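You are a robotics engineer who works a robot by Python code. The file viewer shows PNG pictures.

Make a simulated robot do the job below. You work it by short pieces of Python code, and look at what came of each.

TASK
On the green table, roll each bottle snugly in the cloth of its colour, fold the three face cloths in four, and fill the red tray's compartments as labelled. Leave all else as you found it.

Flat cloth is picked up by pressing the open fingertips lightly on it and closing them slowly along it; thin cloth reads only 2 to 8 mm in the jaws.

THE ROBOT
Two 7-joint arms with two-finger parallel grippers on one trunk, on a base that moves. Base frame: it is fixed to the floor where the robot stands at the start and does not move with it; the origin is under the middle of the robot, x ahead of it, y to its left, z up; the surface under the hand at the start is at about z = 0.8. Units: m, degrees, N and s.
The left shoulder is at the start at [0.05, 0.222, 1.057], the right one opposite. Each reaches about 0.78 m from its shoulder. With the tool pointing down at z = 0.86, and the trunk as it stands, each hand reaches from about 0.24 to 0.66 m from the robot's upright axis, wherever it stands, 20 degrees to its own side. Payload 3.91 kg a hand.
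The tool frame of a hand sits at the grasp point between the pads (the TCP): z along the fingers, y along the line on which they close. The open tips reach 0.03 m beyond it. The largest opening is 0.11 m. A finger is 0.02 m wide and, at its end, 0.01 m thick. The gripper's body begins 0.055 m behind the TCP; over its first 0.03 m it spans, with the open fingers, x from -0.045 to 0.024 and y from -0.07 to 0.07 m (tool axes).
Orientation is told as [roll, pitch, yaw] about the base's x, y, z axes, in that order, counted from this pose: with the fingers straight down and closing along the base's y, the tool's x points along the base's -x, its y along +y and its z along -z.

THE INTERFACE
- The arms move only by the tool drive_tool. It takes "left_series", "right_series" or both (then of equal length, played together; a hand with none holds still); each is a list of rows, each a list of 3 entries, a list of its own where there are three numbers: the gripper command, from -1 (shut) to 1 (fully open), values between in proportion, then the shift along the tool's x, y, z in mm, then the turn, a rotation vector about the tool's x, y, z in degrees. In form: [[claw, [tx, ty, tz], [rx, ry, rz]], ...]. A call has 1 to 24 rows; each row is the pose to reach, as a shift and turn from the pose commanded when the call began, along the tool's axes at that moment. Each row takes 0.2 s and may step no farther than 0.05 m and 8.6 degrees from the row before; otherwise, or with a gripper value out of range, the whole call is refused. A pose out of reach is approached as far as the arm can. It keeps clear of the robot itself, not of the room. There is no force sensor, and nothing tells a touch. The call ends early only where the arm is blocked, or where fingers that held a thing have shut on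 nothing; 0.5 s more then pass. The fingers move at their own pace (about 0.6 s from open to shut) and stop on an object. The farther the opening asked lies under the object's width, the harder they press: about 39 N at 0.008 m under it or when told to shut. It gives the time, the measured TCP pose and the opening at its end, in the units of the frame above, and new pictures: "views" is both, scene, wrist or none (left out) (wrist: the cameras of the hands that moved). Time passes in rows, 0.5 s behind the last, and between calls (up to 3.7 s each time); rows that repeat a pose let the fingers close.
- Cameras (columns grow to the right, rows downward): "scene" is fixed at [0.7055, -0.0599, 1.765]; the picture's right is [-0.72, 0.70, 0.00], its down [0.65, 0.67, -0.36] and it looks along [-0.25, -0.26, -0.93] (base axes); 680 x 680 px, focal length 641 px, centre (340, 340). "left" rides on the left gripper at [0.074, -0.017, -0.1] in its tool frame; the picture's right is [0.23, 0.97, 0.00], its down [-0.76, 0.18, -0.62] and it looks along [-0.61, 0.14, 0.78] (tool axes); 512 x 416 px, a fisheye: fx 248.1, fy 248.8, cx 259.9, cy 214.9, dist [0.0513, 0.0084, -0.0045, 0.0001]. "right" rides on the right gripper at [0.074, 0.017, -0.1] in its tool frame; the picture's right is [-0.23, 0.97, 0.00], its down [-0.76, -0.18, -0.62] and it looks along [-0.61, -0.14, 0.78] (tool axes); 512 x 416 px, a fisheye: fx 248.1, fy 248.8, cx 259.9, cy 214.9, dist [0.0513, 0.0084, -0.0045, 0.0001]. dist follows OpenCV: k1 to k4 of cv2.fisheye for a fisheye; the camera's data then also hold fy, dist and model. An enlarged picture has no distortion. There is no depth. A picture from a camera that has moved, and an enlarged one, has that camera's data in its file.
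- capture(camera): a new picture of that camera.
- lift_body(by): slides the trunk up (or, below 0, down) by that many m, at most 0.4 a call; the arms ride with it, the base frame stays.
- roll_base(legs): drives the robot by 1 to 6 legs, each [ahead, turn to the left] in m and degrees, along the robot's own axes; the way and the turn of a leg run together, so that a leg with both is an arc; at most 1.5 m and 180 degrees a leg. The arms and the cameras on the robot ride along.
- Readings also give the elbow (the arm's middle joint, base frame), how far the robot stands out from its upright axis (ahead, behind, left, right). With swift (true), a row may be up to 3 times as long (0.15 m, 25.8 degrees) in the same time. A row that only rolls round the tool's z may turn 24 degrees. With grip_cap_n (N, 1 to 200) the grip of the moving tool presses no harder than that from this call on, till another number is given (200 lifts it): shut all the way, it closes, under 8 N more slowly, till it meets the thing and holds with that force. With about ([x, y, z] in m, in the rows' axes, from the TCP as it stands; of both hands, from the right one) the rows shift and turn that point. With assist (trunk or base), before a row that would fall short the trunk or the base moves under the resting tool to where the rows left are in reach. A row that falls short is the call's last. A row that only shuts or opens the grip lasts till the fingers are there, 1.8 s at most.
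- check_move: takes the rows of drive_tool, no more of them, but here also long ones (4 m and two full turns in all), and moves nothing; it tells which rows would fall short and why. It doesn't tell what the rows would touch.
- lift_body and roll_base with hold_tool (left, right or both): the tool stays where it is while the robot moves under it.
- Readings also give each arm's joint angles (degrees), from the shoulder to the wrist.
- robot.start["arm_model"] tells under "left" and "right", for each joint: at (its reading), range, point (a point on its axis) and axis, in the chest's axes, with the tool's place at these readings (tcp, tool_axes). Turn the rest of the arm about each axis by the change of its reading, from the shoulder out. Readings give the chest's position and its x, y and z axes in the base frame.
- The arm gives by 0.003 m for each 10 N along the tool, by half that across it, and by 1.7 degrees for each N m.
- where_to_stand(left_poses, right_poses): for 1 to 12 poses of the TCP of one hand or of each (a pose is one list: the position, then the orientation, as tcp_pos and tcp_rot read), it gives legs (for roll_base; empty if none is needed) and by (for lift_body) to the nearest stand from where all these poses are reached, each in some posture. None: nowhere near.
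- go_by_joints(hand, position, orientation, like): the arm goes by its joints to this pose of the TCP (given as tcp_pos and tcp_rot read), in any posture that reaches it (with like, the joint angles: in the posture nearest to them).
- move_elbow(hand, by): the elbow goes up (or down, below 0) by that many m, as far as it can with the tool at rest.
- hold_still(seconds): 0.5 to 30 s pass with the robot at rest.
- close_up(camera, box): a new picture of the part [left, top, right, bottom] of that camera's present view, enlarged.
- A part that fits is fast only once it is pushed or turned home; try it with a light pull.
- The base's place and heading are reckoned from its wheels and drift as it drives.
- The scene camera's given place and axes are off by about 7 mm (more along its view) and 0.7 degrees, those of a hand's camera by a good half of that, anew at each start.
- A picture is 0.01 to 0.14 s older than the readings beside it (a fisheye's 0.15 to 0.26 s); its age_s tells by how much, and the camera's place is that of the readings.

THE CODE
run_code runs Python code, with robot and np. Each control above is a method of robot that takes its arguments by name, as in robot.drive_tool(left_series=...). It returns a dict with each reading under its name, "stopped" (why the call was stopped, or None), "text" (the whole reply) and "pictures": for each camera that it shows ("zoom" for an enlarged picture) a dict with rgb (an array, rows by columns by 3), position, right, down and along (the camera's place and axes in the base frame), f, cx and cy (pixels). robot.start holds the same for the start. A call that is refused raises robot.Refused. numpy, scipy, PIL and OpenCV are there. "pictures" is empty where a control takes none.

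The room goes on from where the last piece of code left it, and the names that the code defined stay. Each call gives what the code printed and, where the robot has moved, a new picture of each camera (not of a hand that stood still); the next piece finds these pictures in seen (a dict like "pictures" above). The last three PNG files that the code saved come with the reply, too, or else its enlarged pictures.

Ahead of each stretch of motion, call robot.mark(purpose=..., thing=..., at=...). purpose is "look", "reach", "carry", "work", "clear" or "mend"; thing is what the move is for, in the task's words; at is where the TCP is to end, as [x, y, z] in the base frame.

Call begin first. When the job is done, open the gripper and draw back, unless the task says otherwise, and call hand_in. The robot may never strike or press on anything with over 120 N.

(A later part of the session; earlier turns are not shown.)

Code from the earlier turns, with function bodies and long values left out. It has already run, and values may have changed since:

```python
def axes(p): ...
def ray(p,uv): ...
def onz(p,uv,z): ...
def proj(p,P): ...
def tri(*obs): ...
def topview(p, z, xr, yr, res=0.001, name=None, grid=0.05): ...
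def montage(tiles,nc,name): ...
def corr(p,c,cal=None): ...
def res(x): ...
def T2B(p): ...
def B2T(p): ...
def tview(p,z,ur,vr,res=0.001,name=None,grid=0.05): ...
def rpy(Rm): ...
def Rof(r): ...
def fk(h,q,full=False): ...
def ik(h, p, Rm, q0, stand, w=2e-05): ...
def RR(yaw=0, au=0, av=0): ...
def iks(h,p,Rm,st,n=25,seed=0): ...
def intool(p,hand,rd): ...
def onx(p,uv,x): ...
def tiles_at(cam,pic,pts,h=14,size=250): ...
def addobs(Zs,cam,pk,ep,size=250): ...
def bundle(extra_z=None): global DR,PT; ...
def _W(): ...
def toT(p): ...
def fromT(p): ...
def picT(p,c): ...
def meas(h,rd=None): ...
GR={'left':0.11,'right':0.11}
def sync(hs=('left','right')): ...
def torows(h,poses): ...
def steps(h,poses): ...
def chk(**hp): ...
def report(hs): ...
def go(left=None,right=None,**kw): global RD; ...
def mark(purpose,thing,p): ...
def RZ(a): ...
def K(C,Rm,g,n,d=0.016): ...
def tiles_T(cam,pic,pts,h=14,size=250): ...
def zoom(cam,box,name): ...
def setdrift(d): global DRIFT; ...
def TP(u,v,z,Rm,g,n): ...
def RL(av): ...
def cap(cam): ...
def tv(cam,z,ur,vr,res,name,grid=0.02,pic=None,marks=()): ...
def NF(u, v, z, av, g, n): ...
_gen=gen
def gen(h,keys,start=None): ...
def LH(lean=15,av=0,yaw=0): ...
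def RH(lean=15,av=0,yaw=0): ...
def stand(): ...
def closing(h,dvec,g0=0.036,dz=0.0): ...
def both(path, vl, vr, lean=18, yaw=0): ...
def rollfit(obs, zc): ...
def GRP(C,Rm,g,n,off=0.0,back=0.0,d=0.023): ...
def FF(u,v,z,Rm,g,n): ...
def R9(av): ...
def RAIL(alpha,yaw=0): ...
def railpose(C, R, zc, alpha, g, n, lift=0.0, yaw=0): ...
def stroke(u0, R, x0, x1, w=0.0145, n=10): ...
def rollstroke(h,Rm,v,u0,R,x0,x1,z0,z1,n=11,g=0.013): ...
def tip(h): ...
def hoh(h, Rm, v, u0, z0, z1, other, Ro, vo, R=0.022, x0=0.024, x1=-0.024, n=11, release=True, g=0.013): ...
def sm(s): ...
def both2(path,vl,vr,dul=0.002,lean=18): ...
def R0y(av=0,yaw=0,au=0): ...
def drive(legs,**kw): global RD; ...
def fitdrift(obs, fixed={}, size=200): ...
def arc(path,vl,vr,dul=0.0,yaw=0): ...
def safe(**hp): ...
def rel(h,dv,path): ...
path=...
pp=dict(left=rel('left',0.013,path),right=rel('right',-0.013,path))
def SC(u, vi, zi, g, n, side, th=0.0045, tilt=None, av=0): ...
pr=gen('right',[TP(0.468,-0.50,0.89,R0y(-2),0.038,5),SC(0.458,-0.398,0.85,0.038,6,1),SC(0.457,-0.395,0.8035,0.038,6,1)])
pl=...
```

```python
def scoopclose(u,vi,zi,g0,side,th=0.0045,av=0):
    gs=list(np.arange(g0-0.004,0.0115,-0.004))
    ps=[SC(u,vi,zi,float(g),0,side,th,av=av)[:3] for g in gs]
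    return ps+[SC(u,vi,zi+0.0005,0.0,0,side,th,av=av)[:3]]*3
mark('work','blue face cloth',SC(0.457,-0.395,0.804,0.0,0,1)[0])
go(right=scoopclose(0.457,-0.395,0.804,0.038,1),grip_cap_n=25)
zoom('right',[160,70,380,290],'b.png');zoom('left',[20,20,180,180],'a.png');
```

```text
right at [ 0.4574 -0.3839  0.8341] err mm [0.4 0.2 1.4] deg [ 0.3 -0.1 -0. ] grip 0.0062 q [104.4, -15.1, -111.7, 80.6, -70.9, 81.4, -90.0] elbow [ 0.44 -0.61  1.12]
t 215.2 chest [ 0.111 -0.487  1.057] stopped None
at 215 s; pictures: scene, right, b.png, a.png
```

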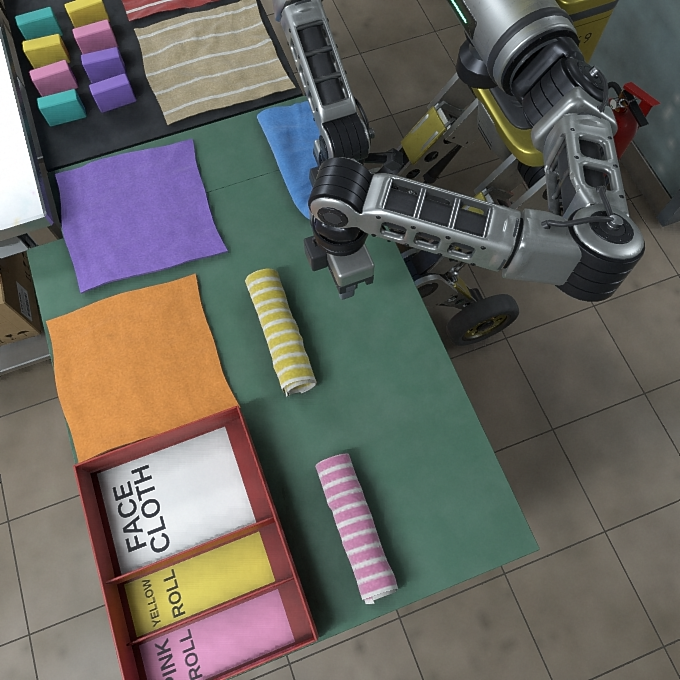

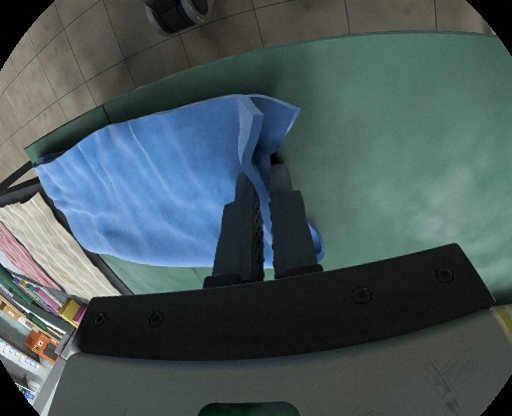

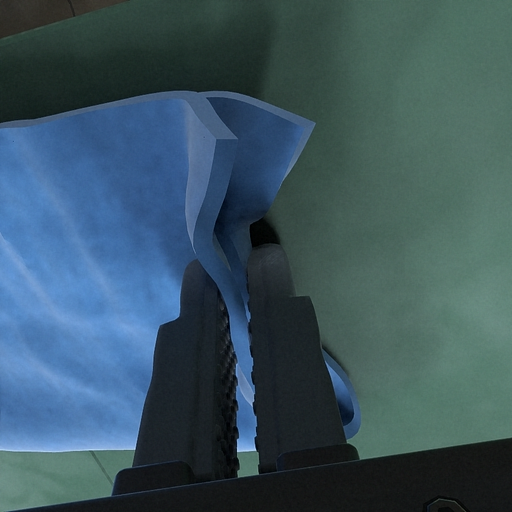

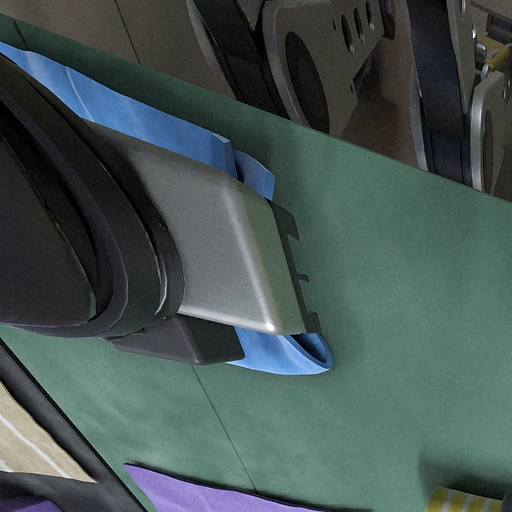

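```python
def side(h,u,path,av=0): return gen(h,[TP(u,v,z,RR(0,au,av),g,n) for v,z,au,g,n in path])
print(tip('right'))
mark('work','blue face cloth',[0.457,-0.575,0.872])
pr=side('right',0.457,[(-0.402,0.838,-6,0,3),(-0.438,0.870,8,0,4),(-0.49,0.880,24,0,4),(-0.532,0.868,38,0,4),(-0.55,0.853,45,0,3)])
safe(right=pr); go(right=pr)
zoom('right',[120,30,440,350],'b.png');zoom('left',[0,0,160,160],'a.png');zoom('scene',[240,80,390,230],'c.png');
```

```text
[ 0.457  -0.3911  0.8036]
right at [ 0.458  -0.5719  0.8742] err mm [ 1.  -0.7 -0. ] deg [ 0.1 -0.3 -0.1] grip 0.0062 q [90.1, 61.7, -100.9, 126.9, -71.5, 41.4, -126.6] elbow [ 0.32 -0.96  1.05]
t 219.1 chest [ 0.111 -0.487  1.057] stopped None
at 219 s; pictures: scene, right, b.png, a.png, c.png
```

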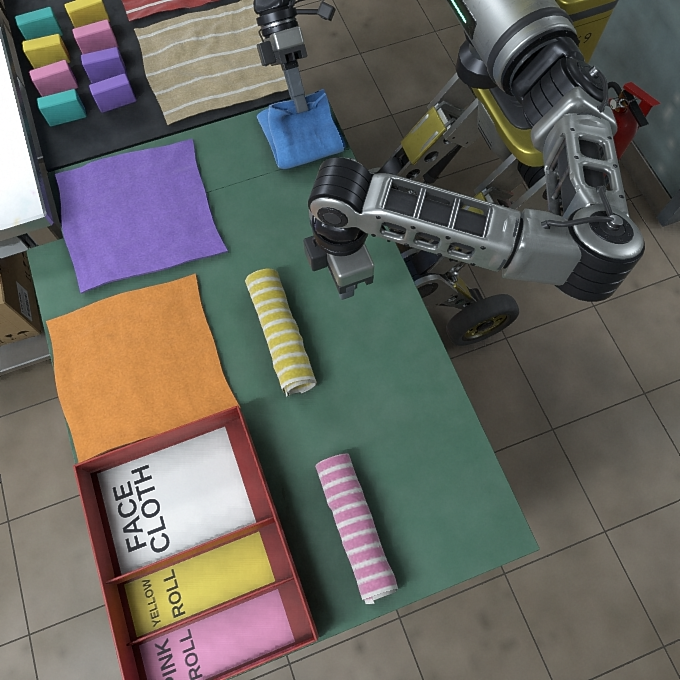

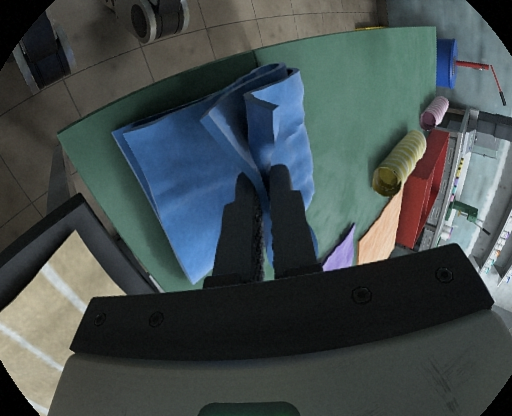

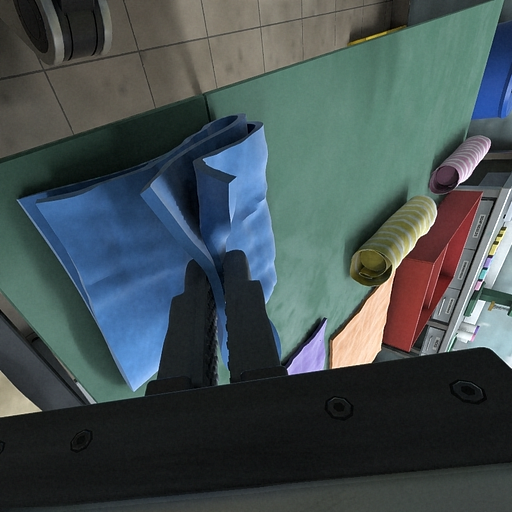

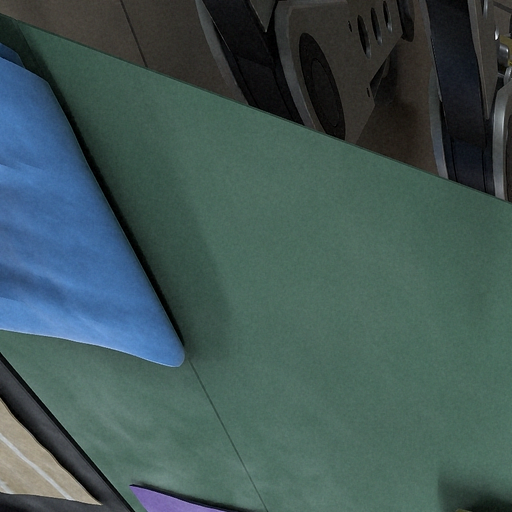

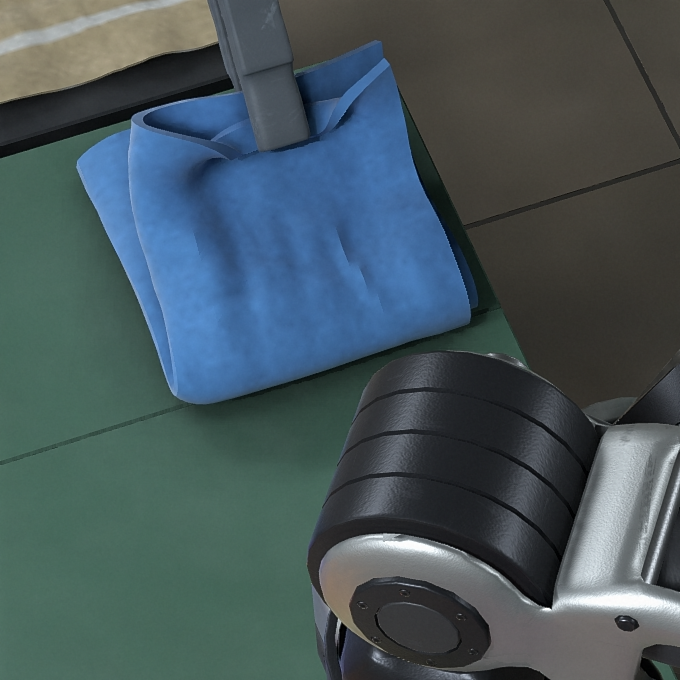

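```python
tv('scene',0.812,(0.36,0.60),(-0.68,-0.40),0.0004,'a.png',grid=0.01)
tv('right',0.805,(0.36,0.60),(-0.68,-0.40),0.0004,'b.png',grid=0.01)
tv('left',0.812,(0.36,0.60),(-0.68,-0.40),0.0004,'c.png',grid=0.01)
```

```text
at 219 s; pictures: a.png, b.png, c.png
```

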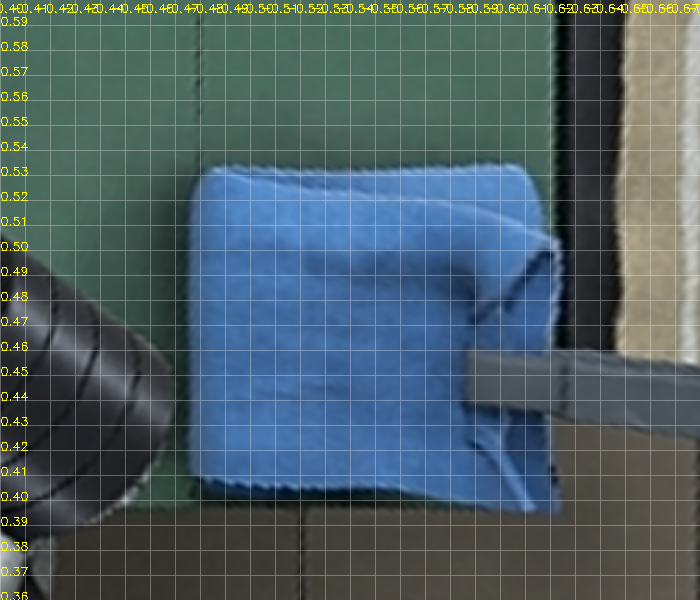

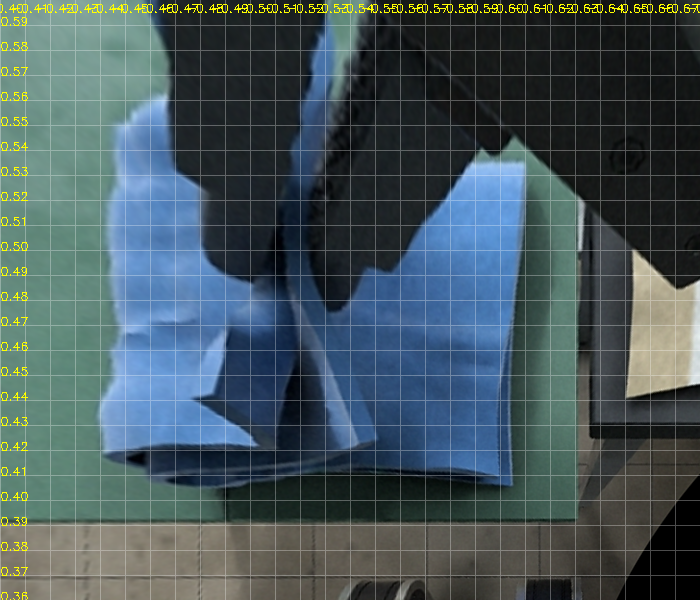

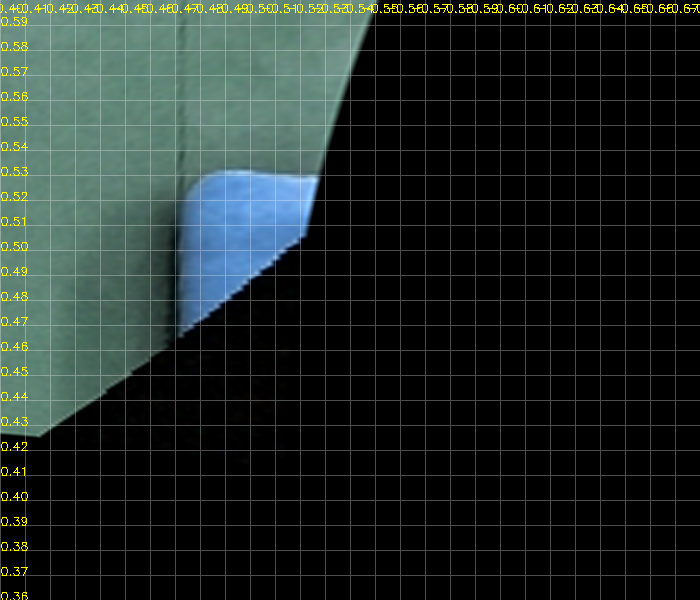

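```python
pr=side('right',0.458,[(-0.567,0.836,45,0,4)])
p,Rm,_=pr[-1]; pr+=[(p,Rm,0.016),(p,Rm,0.028)]
GR['right']=0.028
pr+=gen('right',[TP(0.458,-0.595,0.852,RR(0,44),0.034,3),TP(0.465,-0.612,0.89,RR(0,30),0.036,4),TP(0.48,-0.60,0.92,RR(0,12),0.036,3)],start=(p,Rm))
GR['right']=0
safe(right=pr); go(right=pr)
zoom('right',[120,0,440,320],'b.png');zoom('scene',[240,70,370,200],'c.png')
tv('right',0.815,(0.36,0.60),(-0.68,-0.40),0.0004,'a.png',grid=0.01)
```

```text
right at [ 0.4804 -0.6067  0.9503] err mm [ 0.4 -0.4  1. ] deg [ 0.  -0.  -0.1] grip 0.0354 q [110.5, 47.6, -97.7, 118.9, -70.4, 78.7, -109.2] elbow [ 0.37 -0.91  1.13]
t 227.8 chest [ 0.111 -0.487  1.058] stopped None
at 228 s; pictures: scene, right, b.png, c.png, a.png
```

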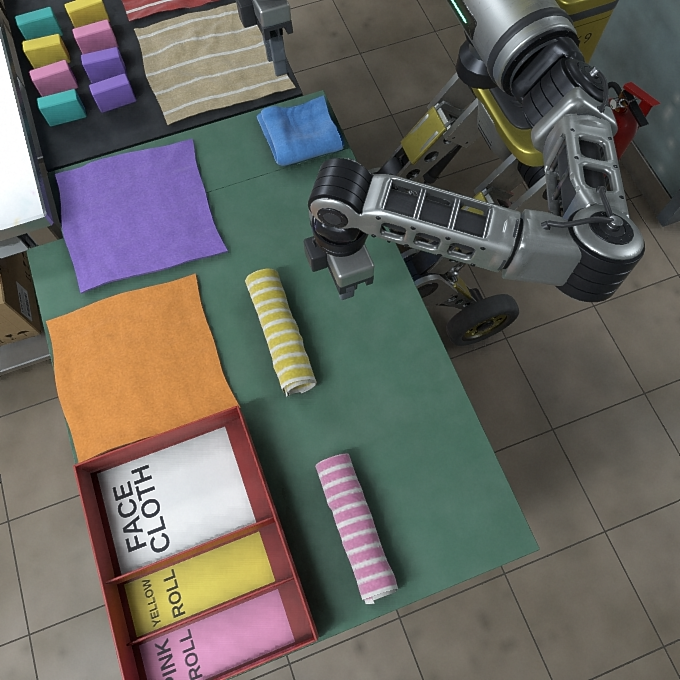

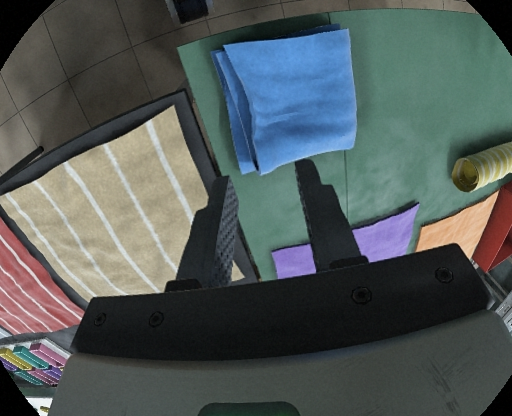

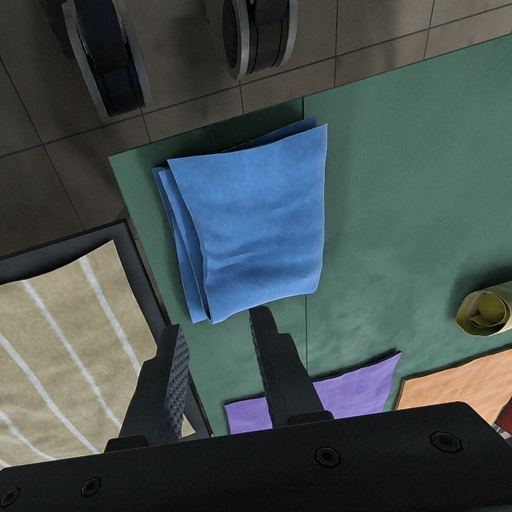

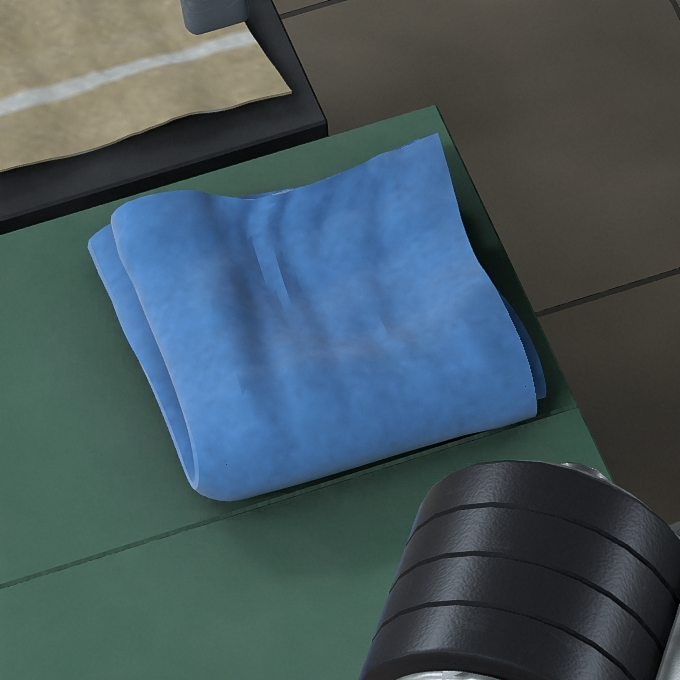

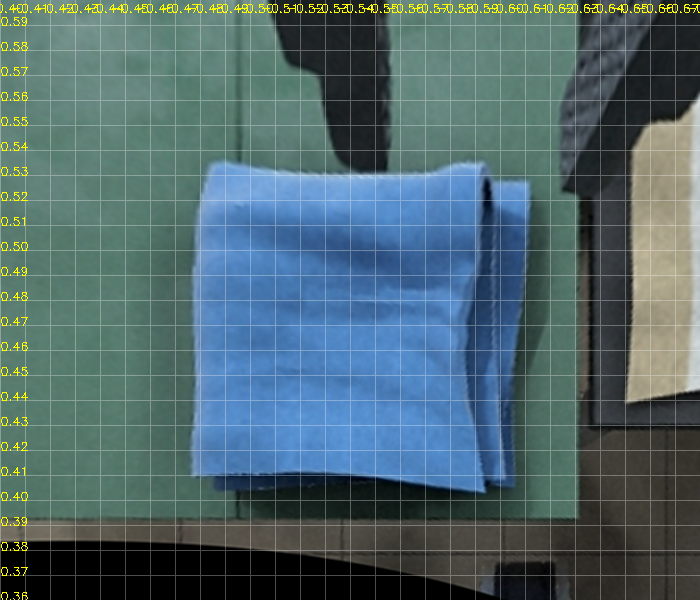

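```python
mark('reach','purple face cloth',[0.66,-0.58,0.833])
pl=gen('left',[TP(0.61,-0.32,0.91,R0y(-15),0.034,6),TP(0.683,-0.380,0.835,R0y(-32),0.034,7)])
pr=_gen('right',[TP(0.59,-0.585,0.905,R0y(-15),0.034,6),TP(0.672,-0.580,0.835,R0y(-32),0.034,len(pl)-6)])
safe(left=pl,right=pr); go(left=pl,right=pr)
tv('left',0.806,(0.62,0.80),(-0.50,-0.32),0.0003,'a.png',grid=0.01)
tv('right',0.806,(0.62,0.80),(-0.64,-0.46),0.0003,'b.png',grid=0.01)
```

```text
left at [ 0.6673 -0.3792  0.8605] err mm [0.2 0.8 0.1] deg [-0.3  0.1  0.2] grip 0.0325 q [106.0, 25.4, -118.3, 94.8, -110.2, 57.1, -101.2] elbow [ 0.43 -0.15  1.12]
right at [ 0.6563 -0.58    0.8605] err mm [0.2 0.  0.1] deg [-0.  -0.1 -0. ] grip 0.0354 q [102.0, 27.7, -112.3, 98.2, -114.8, 63.3, -99.2] elbow [ 0.43 -0.83  1.11]
t 231.0 chest [ 0.111 -0.487  1.057] stopped None
at 231 s; pictures: scene, right, left, a.png, b.png
```

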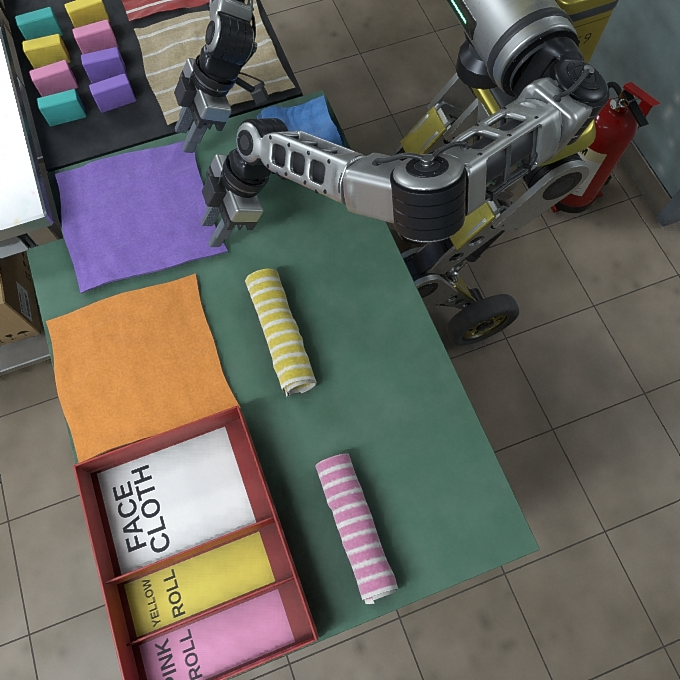

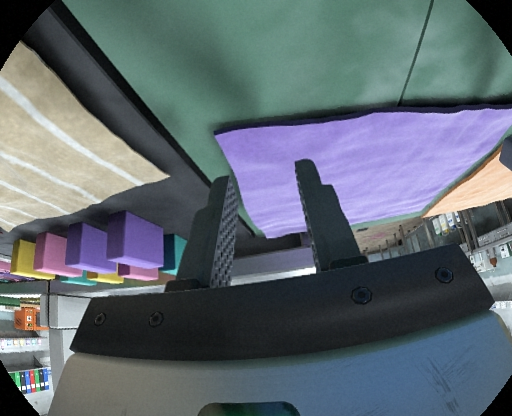

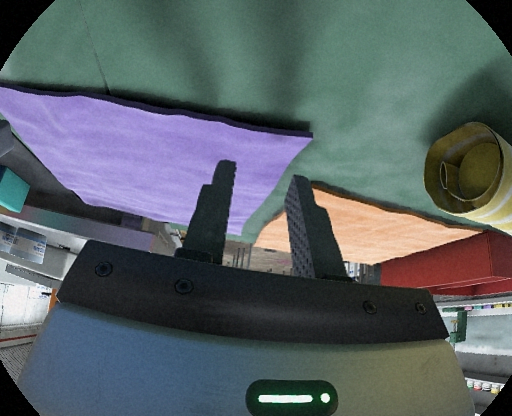

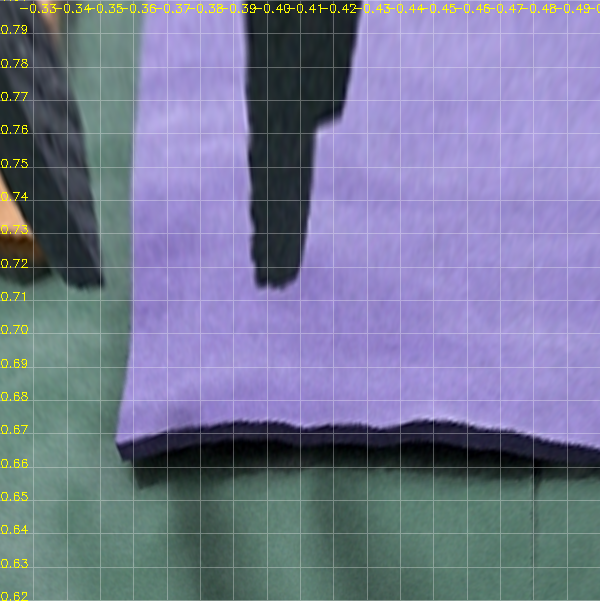

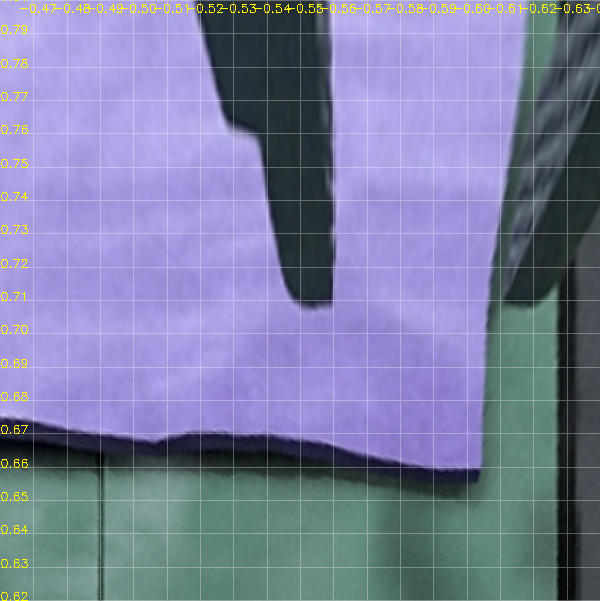

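```python
pl=gen('left',[TP(0.688,-0.381,0.8068,R0y(-32),0.034,6)]); pr=gen('right',[TP(0.679,-0.580,0.8068,R0y(-32),0.034,6)])
go(left=pl,right=pr)
mark('work','purple face cloth',[0.663,-0.568,0.832])
go(left=closing('left',[0,-0.012,0],g0=0.034),right=closing('right',[0,0.012,0],g0=0.034),grip_cap_n=20)
zoom('left',[160,70,400,310],'a.png');zoom('right',[140,70,380,310],'b.png');
```

```text
left at [ 0.6725 -0.3801  0.8341] err mm [0.4 0.9 1.9] deg [-0.3 -0.   0.2] grip 0.0325 q [102.7, 24.1, -119.3, 92.4, -113.2, 55.1, -99.9] elbow [ 0.43 -0.16  1.11]
right at [ 0.6631 -0.58    0.8335] err mm [-0.  -0.   1.3] deg [ 0.2 -0.3 -0. ] grip 0.0343 q [98.7, 26.6, -113.5, 95.5, -118.0, 60.7, -98.3] elbow [ 0.44 -0.82  1.09]
t 232.9 chest [ 0.111 -0.487  1.057] stopped None
left at [ 0.6727 -0.3926  0.834 ] err mm [0.6 0.4 1.8] deg [-0.4 -0.1  0.1] grip 0.0036 q [102.2, 22.2, -118.8, 91.4, -113.2, 55.5, -99.0] elbow [ 0.43 -0.16  1.11]
right at [ 0.6633 -0.5691  0.8334] err mm [ 0.2 -1.1  1.2] deg [ 0.1 -0.2  0. ] grip 0.0034 q [98.4, 24.8, -113.1, 94.5, -117.7, 61.3, -97.9] elbow [ 0.44 -0.81  1.09]
t 234.6 chest [ 0.11  -0.487  1.057] stopped None
at 235 s; pictures: scene, right, left, a.png, b.png
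```

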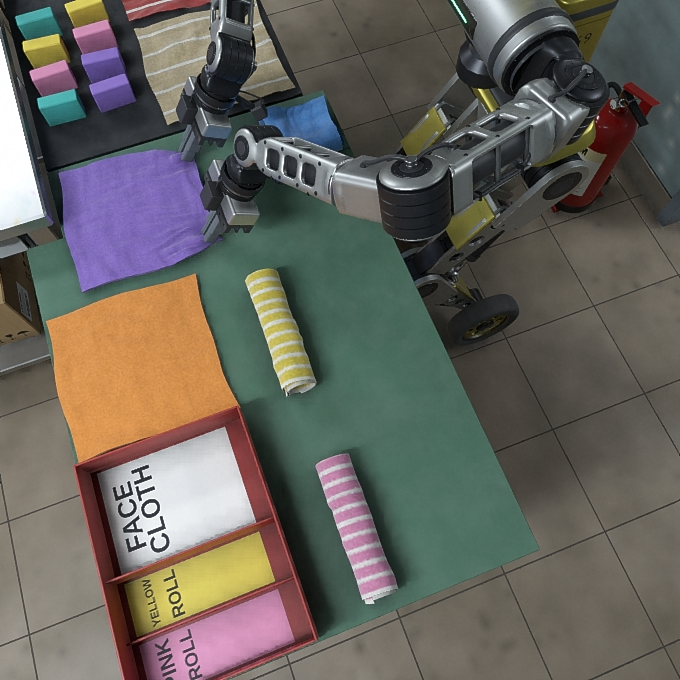

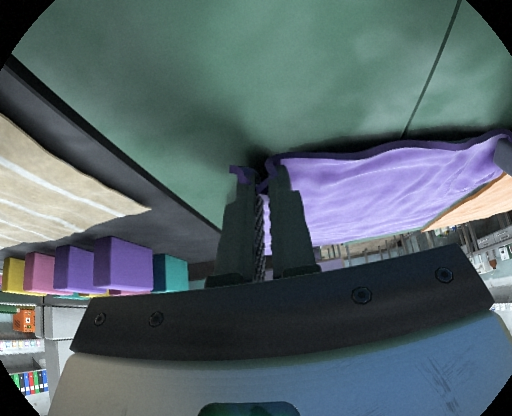

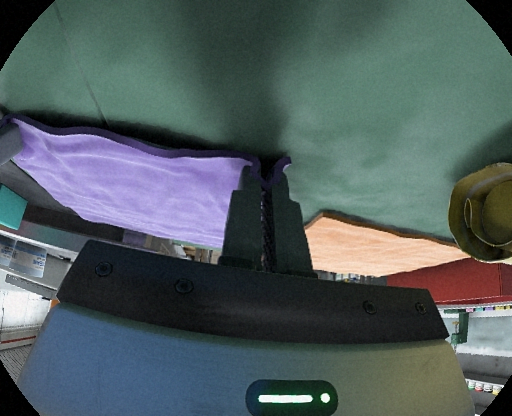

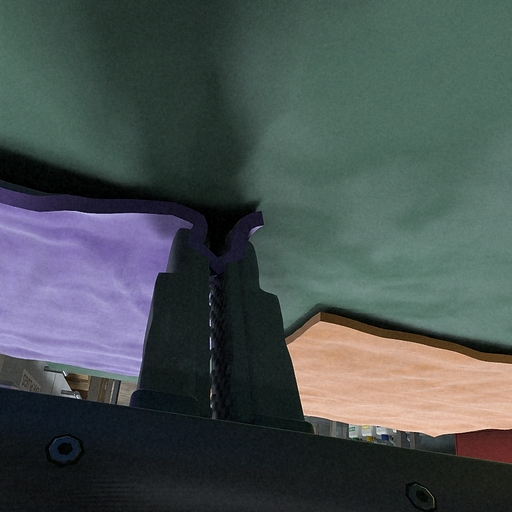

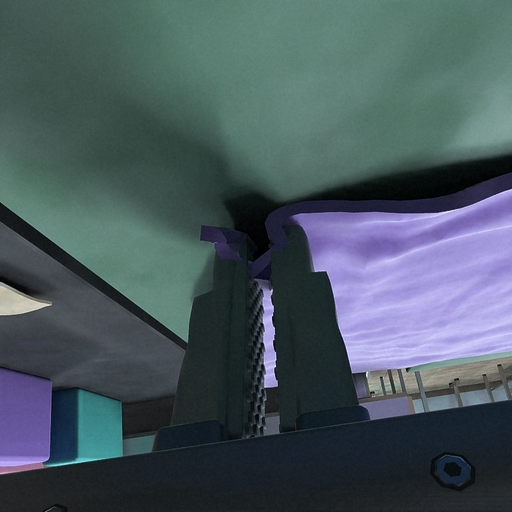

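```python
mark('work','purple face cloth',[0.485,-0.564,0.90])
def pair(pathl,pathr):
    return dict(left=_gen('left',[TP(u,v,z,R0y(av),g,n) for u,v,z,av,g,n in pathl]),right=_gen('right',[TP(u,v,z,R0y(av),g,n) for u,v,z,av,g,n in pathr]))
pp=pair([(0.668,-0.393,0.835,-32,0,3),(0.60,-0.391,0.868,-30,0,5),(0.50,-0.389,0.876,-27,0,8)],[(0.661,-0.568,0.835,-32,0,3),(0.597,-0.566,0.868,-30,0,5),(0.50,-0.564,0.876,-27,0,8)])
safe(**pp); go(**pp)
tv('scene',0.806,(0.44,0.80),(-0.68,-0.30),0.0005,'a.png',grid=0.01); zoom('scene',[150,90,370,310],'c.png');
```

```text
left at [ 0.4868 -0.388   0.903 ] err mm [0.5 1.  0.3] deg [-0.1 -0.   0.1] grip 0.0039 q [117.0, 32.6, -113.0, 132.5, -106.0, 72.9, -78.2] elbow [ 0.39 -0.12  1.17]
right at [ 0.4867 -0.5647  0.9031] err mm [ 0.3 -0.7  0.4] deg [ 0.1 -0.1  0. ] grip 0.0036 q [111.2, 31.3, -106.9, 131.6, -107.3, 78.9, -76.7] elbow [ 0.41 -0.84  1.15]
t 238.3 chest [ 0.111 -0.487  1.057] stopped None
at 238 s; pictures: scene, right, left, a.png, c.png
```

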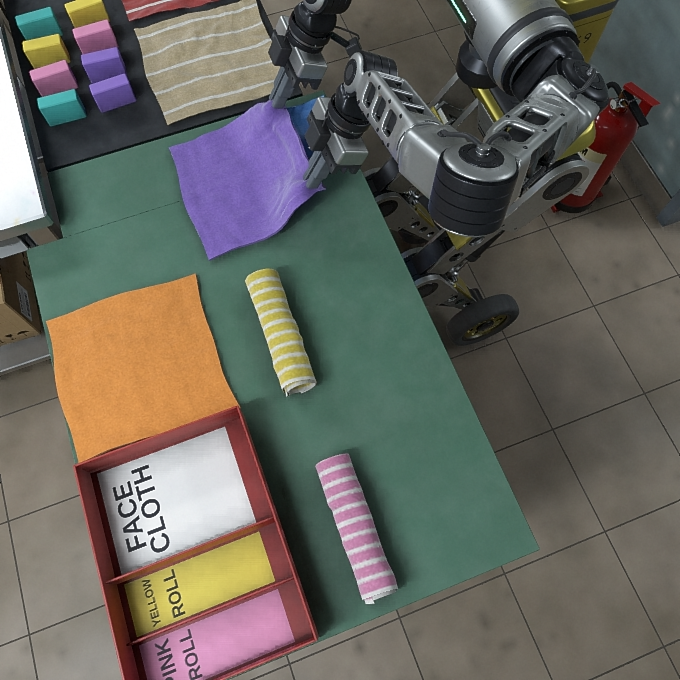

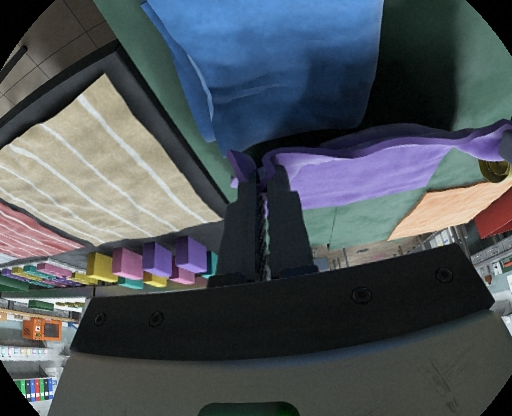

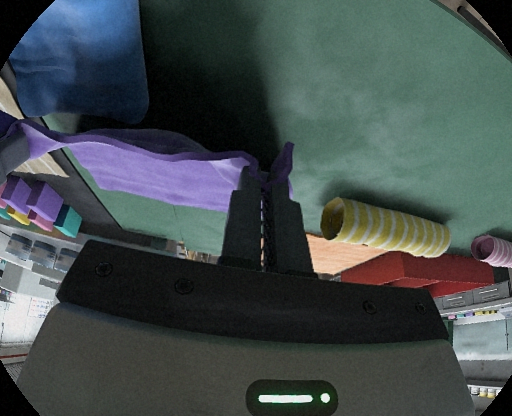

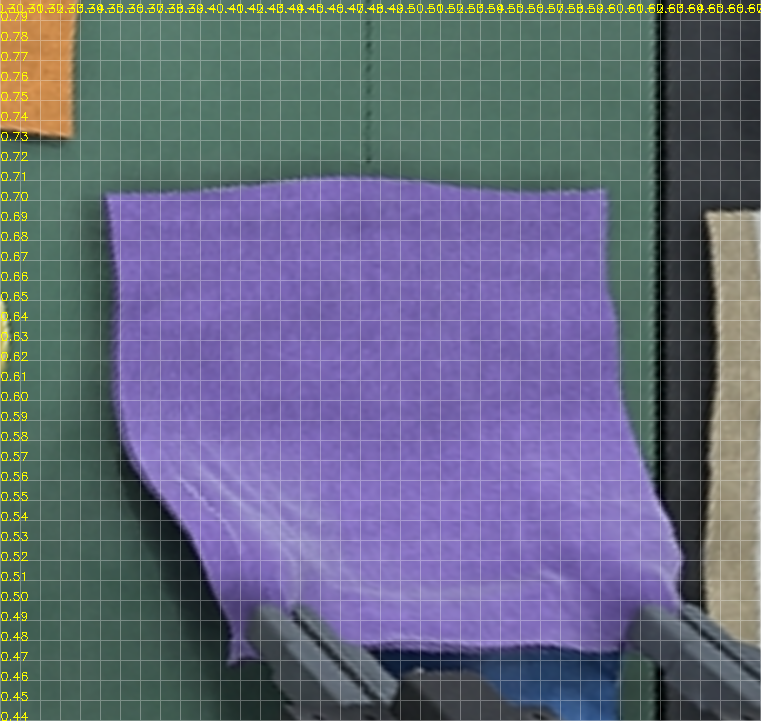

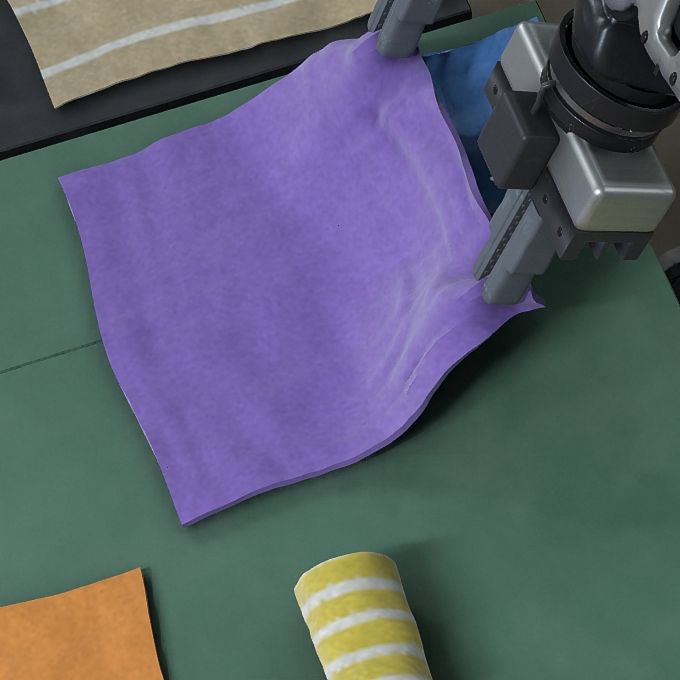

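```python
mark('work','purple face cloth',[0.657,-0.566,0.874])
ap=0.581
pp=arc([(ap-0.051,0.881,-18,0,3),(ap-0.016,0.879,-6,0,3),(ap+0.029,0.867,8,0,4),(ap+0.066,0.845,18,0,5)],-0.391,-0.566)
safe(**pp); go(**pp)
tv('left',0.812,(0.52,0.74),(-0.64,-0.32),0.0004,'a.png',grid=0.01); tv('right',0.812,(0.52,0.74),(-0.64,-0.32),0.0004,'b.png',grid=0.01);tv('scene',0.808,(0.52,0.74),(-0.64,-0.32),0.0004,'c.png',grid=0.01)
```

```text
left at [ 0.6559 -0.3903  0.8733] err mm [-0.4  0.7 -0.2] deg [-0.2  0.1  0. ] grip 0.0039 q [94.8, 3.0, -107.2, 34.9, -64.1, 100.0, -149.9] elbow [ 0.46 -0.26  1.08]
right at [ 0.6566 -0.5666  0.8739] err mm [ 0.4 -0.6  0.4] deg [ 0.1 -0.1  0.1] grip 0.0036 q [93.5, 3.5, -102.3, 35.7, -68.4, 100.9, -147.3] elbow [ 0.46 -0.7   1.07]
t 241.8 chest [ 0.111 -0.486  1.058] stopped None
at 242 s; pictures: scene, right, left, a.png, b.png, c.png
```

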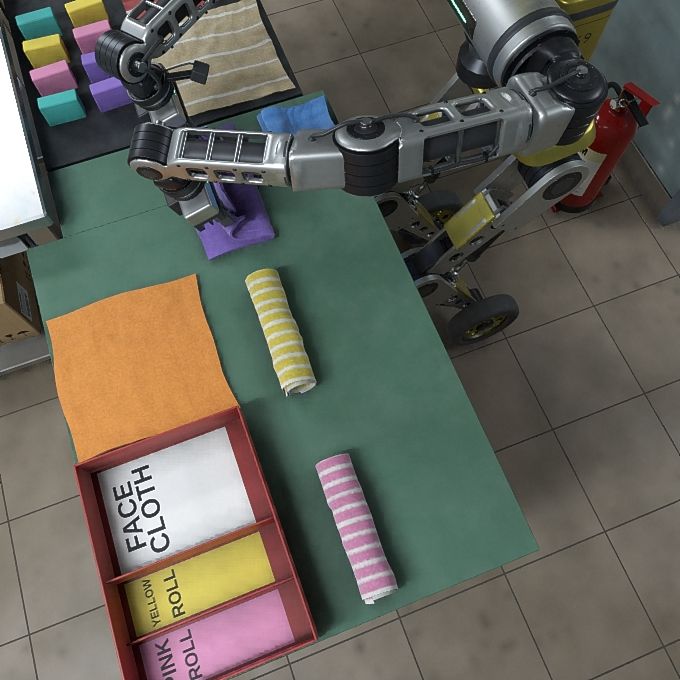

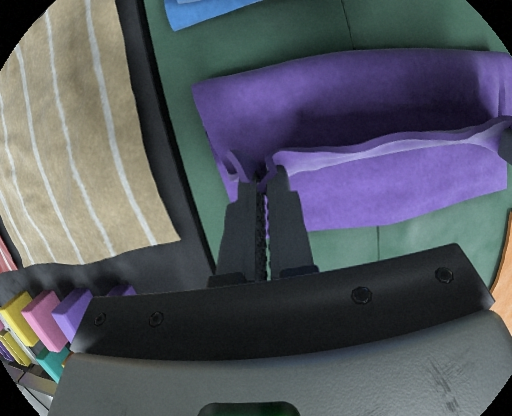

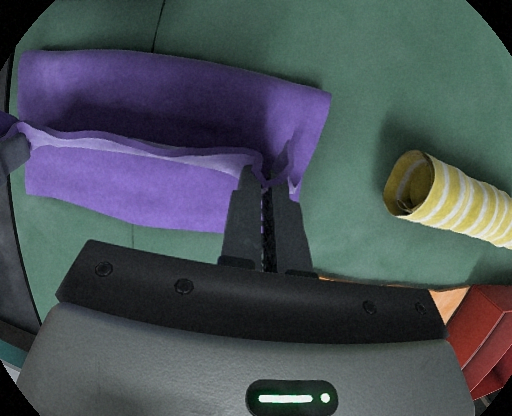

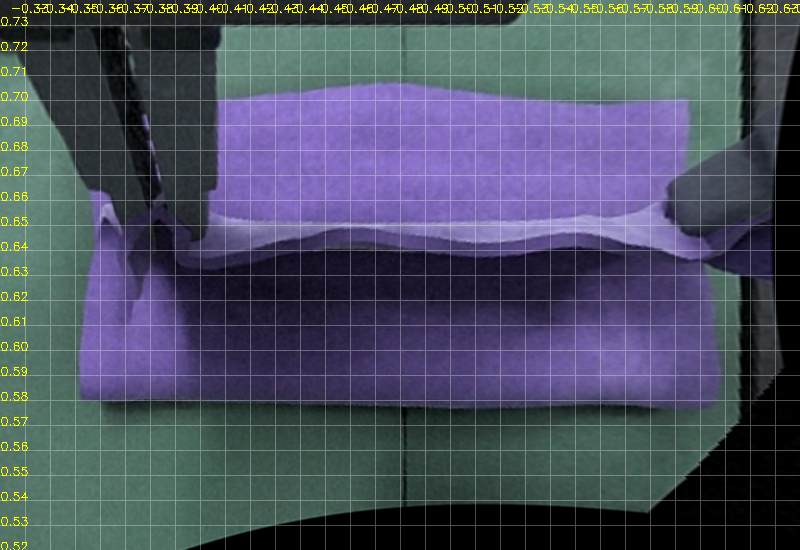

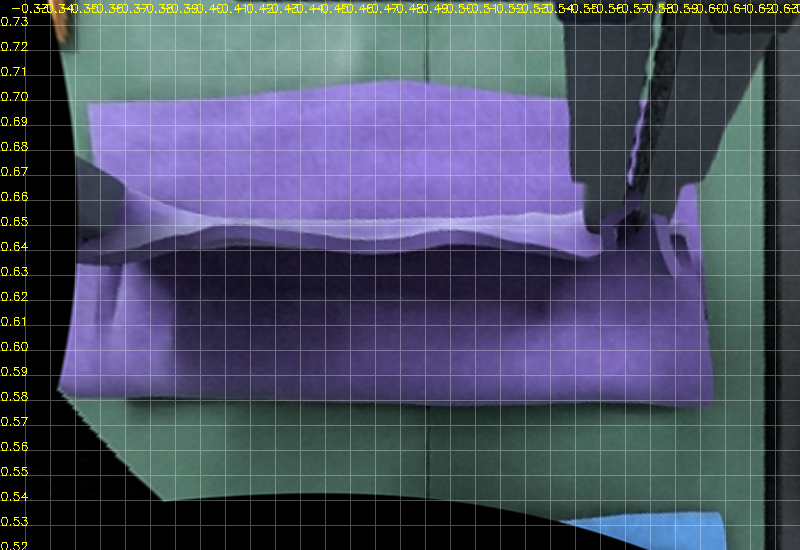

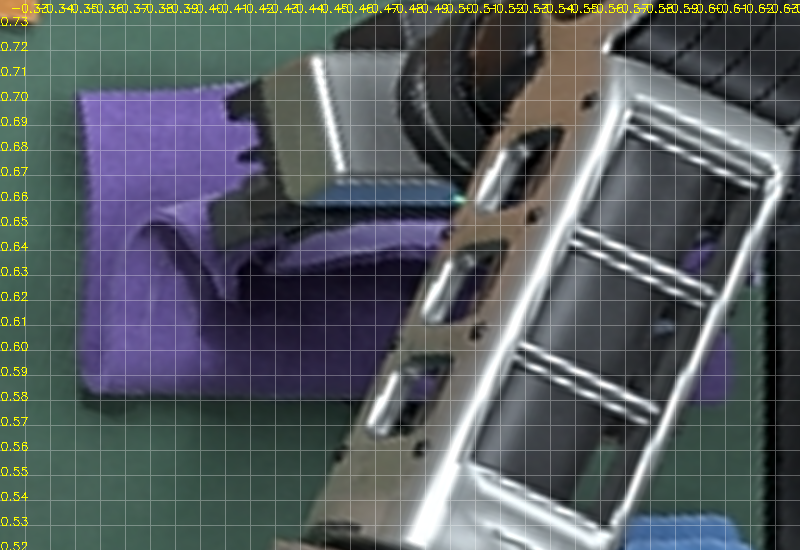

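```python
mark('clear','purple face cloth',[0.64,-0.58,0.93])
def path_(du): return [(0.648+du,0.843,17,0.0,2,0),(0.649+du,0.843,17,0.014,1,0.4),(0.650+du,0.843,16,0.028,1,0.9),(0.653+du,0.846,15,0.032,1,1),(0.661+du,0.872,10,0.032,3,1),(0.65,0.90,-3,0.034,4,1)]
pp=dict(left=rel('left',0.013,path_(0.001)),right=rel('right',-0.013,path_(0.006)))
safe(**pp); go(**pp)
tv('left',0.812,(0.52,0.74),(-0.64,-0.32),0.0004,'a.png',grid=0.01); tv('right',0.812,(0.52,0.74),(-0.64,-0.32),0.0004,'b.png',grid=0.01);zoom('scene',[170,130,310,270],'c.png');
```

```text
left at [ 0.6488 -0.377   0.9297] err mm [ 0.3  1.  -0.3] deg [0.  0.  0.1] grip 0.0351 q [108.6, 19.8, -109.1, 72.0, -71.7, 82.0, -132.1] elbow [ 0.43 -0.18  1.14]
right at [ 0.6487 -0.5799  0.9298] err mm [ 0.3 -0.9 -0.2] deg [-0.  -0.1 -0. ] grip 0.0322 q [105.7, 20.3, -103.8, 72.6, -76.0, 84.8, -129.1] elbow [ 0.44 -0.79  1.13]
t 244.9 chest [ 0.111 -0.487  1.057] stopped None
at 245 s; pictures: scene, right, left, a.png, b.png, c.png
```

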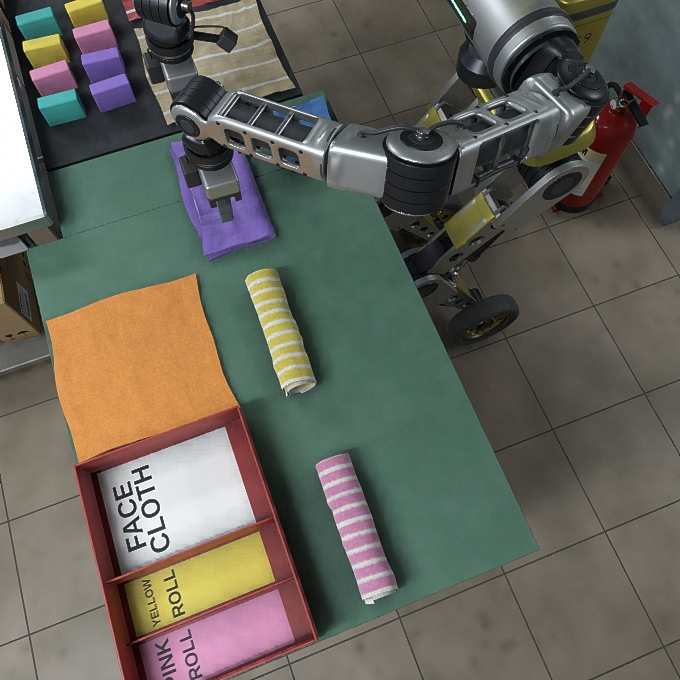

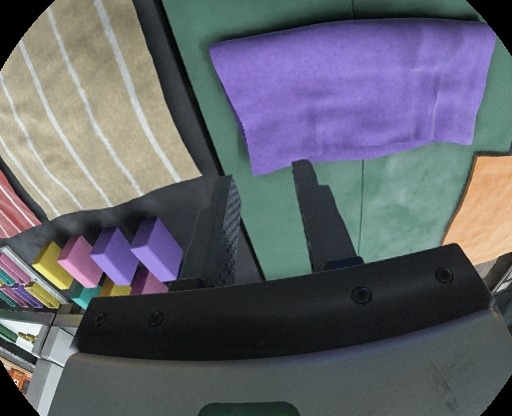

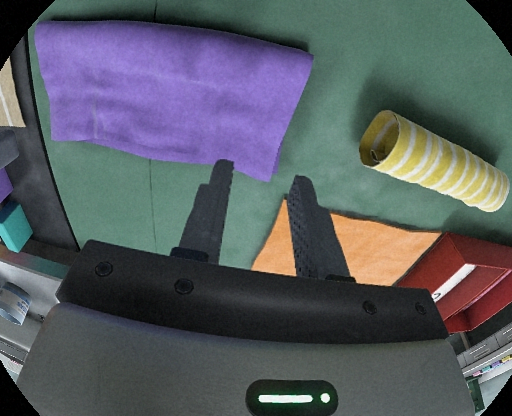

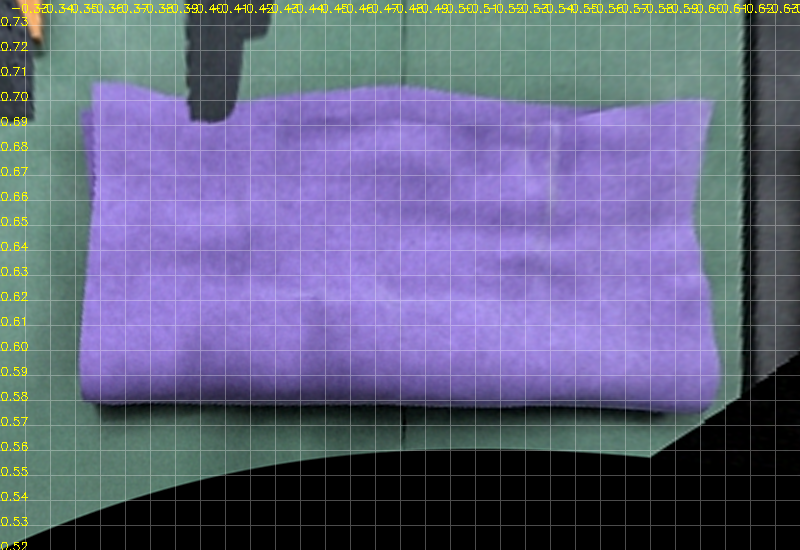

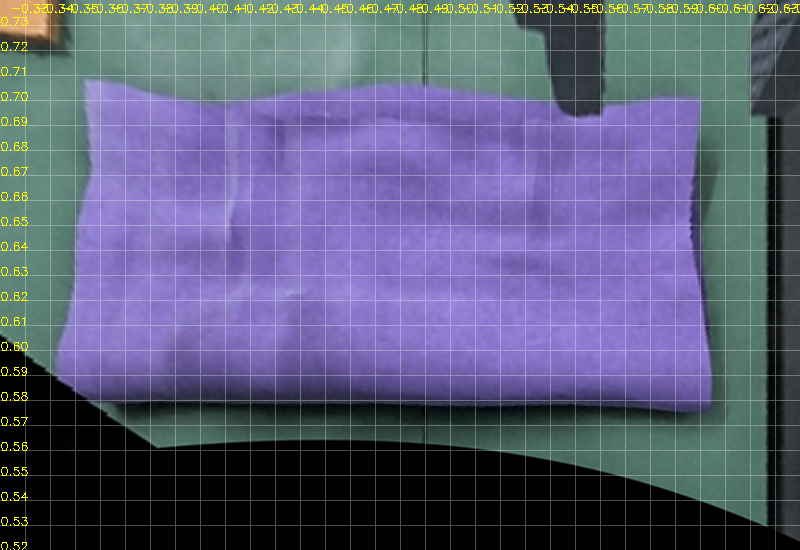

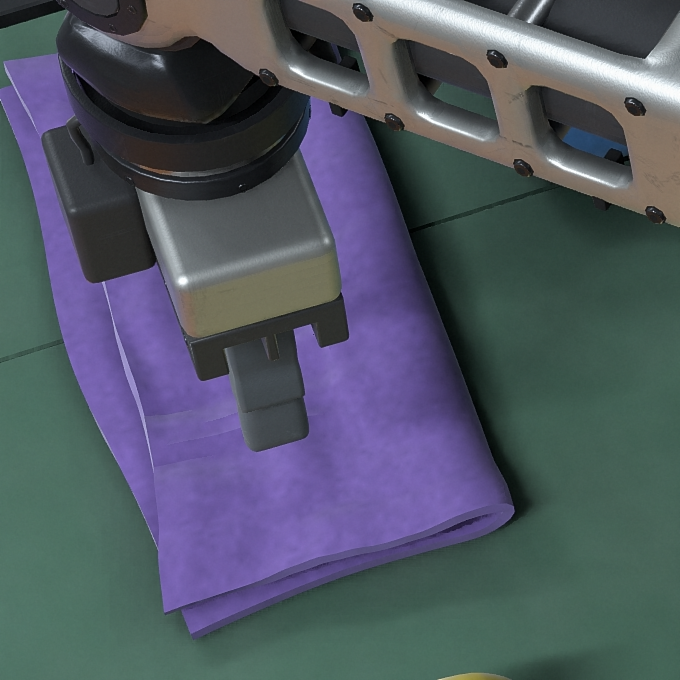

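```python
AV=-20
mark('reach','purple face cloth',SC(0.657,-0.390,0.8069,0.038,0,1,av=AV)[0])
pr=gen('right',[TP(0.65,-0.50,0.895,R0y(-10),0.038,5),SC(0.655,-0.393,0.853,0.038,6,1,av=AV),SC(0.657,-0.390,0.8072,0.038,6,1,av=AV)])
pl=_gen('left',[TP(0.61,-0.25,0.93,R0y(-3),0.034,5),TP(0.57,-0.14,0.95,R0y(-5),0.034,6),TP(0.57,-0.135,0.95,R0y(-5),0.034,len(pr)-11)])
safe(left=pl,right=pr); go(left=pl,right=pr)
zoom('right',[160,70,380,290],'b.png');
```

```text
left at [ 0.5672 -0.1344  0.9794] err mm [-0.2  0.6 -0.5] deg [-0.4  0.1  0. ] grip 0.0351 q [120.9, 62.0, -110.4, 94.1, -77.5, 91.7, -150.4] elbow [ 0.29 -0.01  1.13]
right at [ 0.6482 -0.3684  0.8355] err mm [ 0.8 -0.1  1.9] deg [0.1 0.  0.1] grip 0.0361 q [94.7, -18.6, -111.5, 46.7, -91.8, 73.4, -110.8] elbow [ 0.44 -0.59  1.07]
t 248.6 chest [ 0.111 -0.487  1.058] stopped None
at 249 s; pictures: scene, right, left, b.png
```

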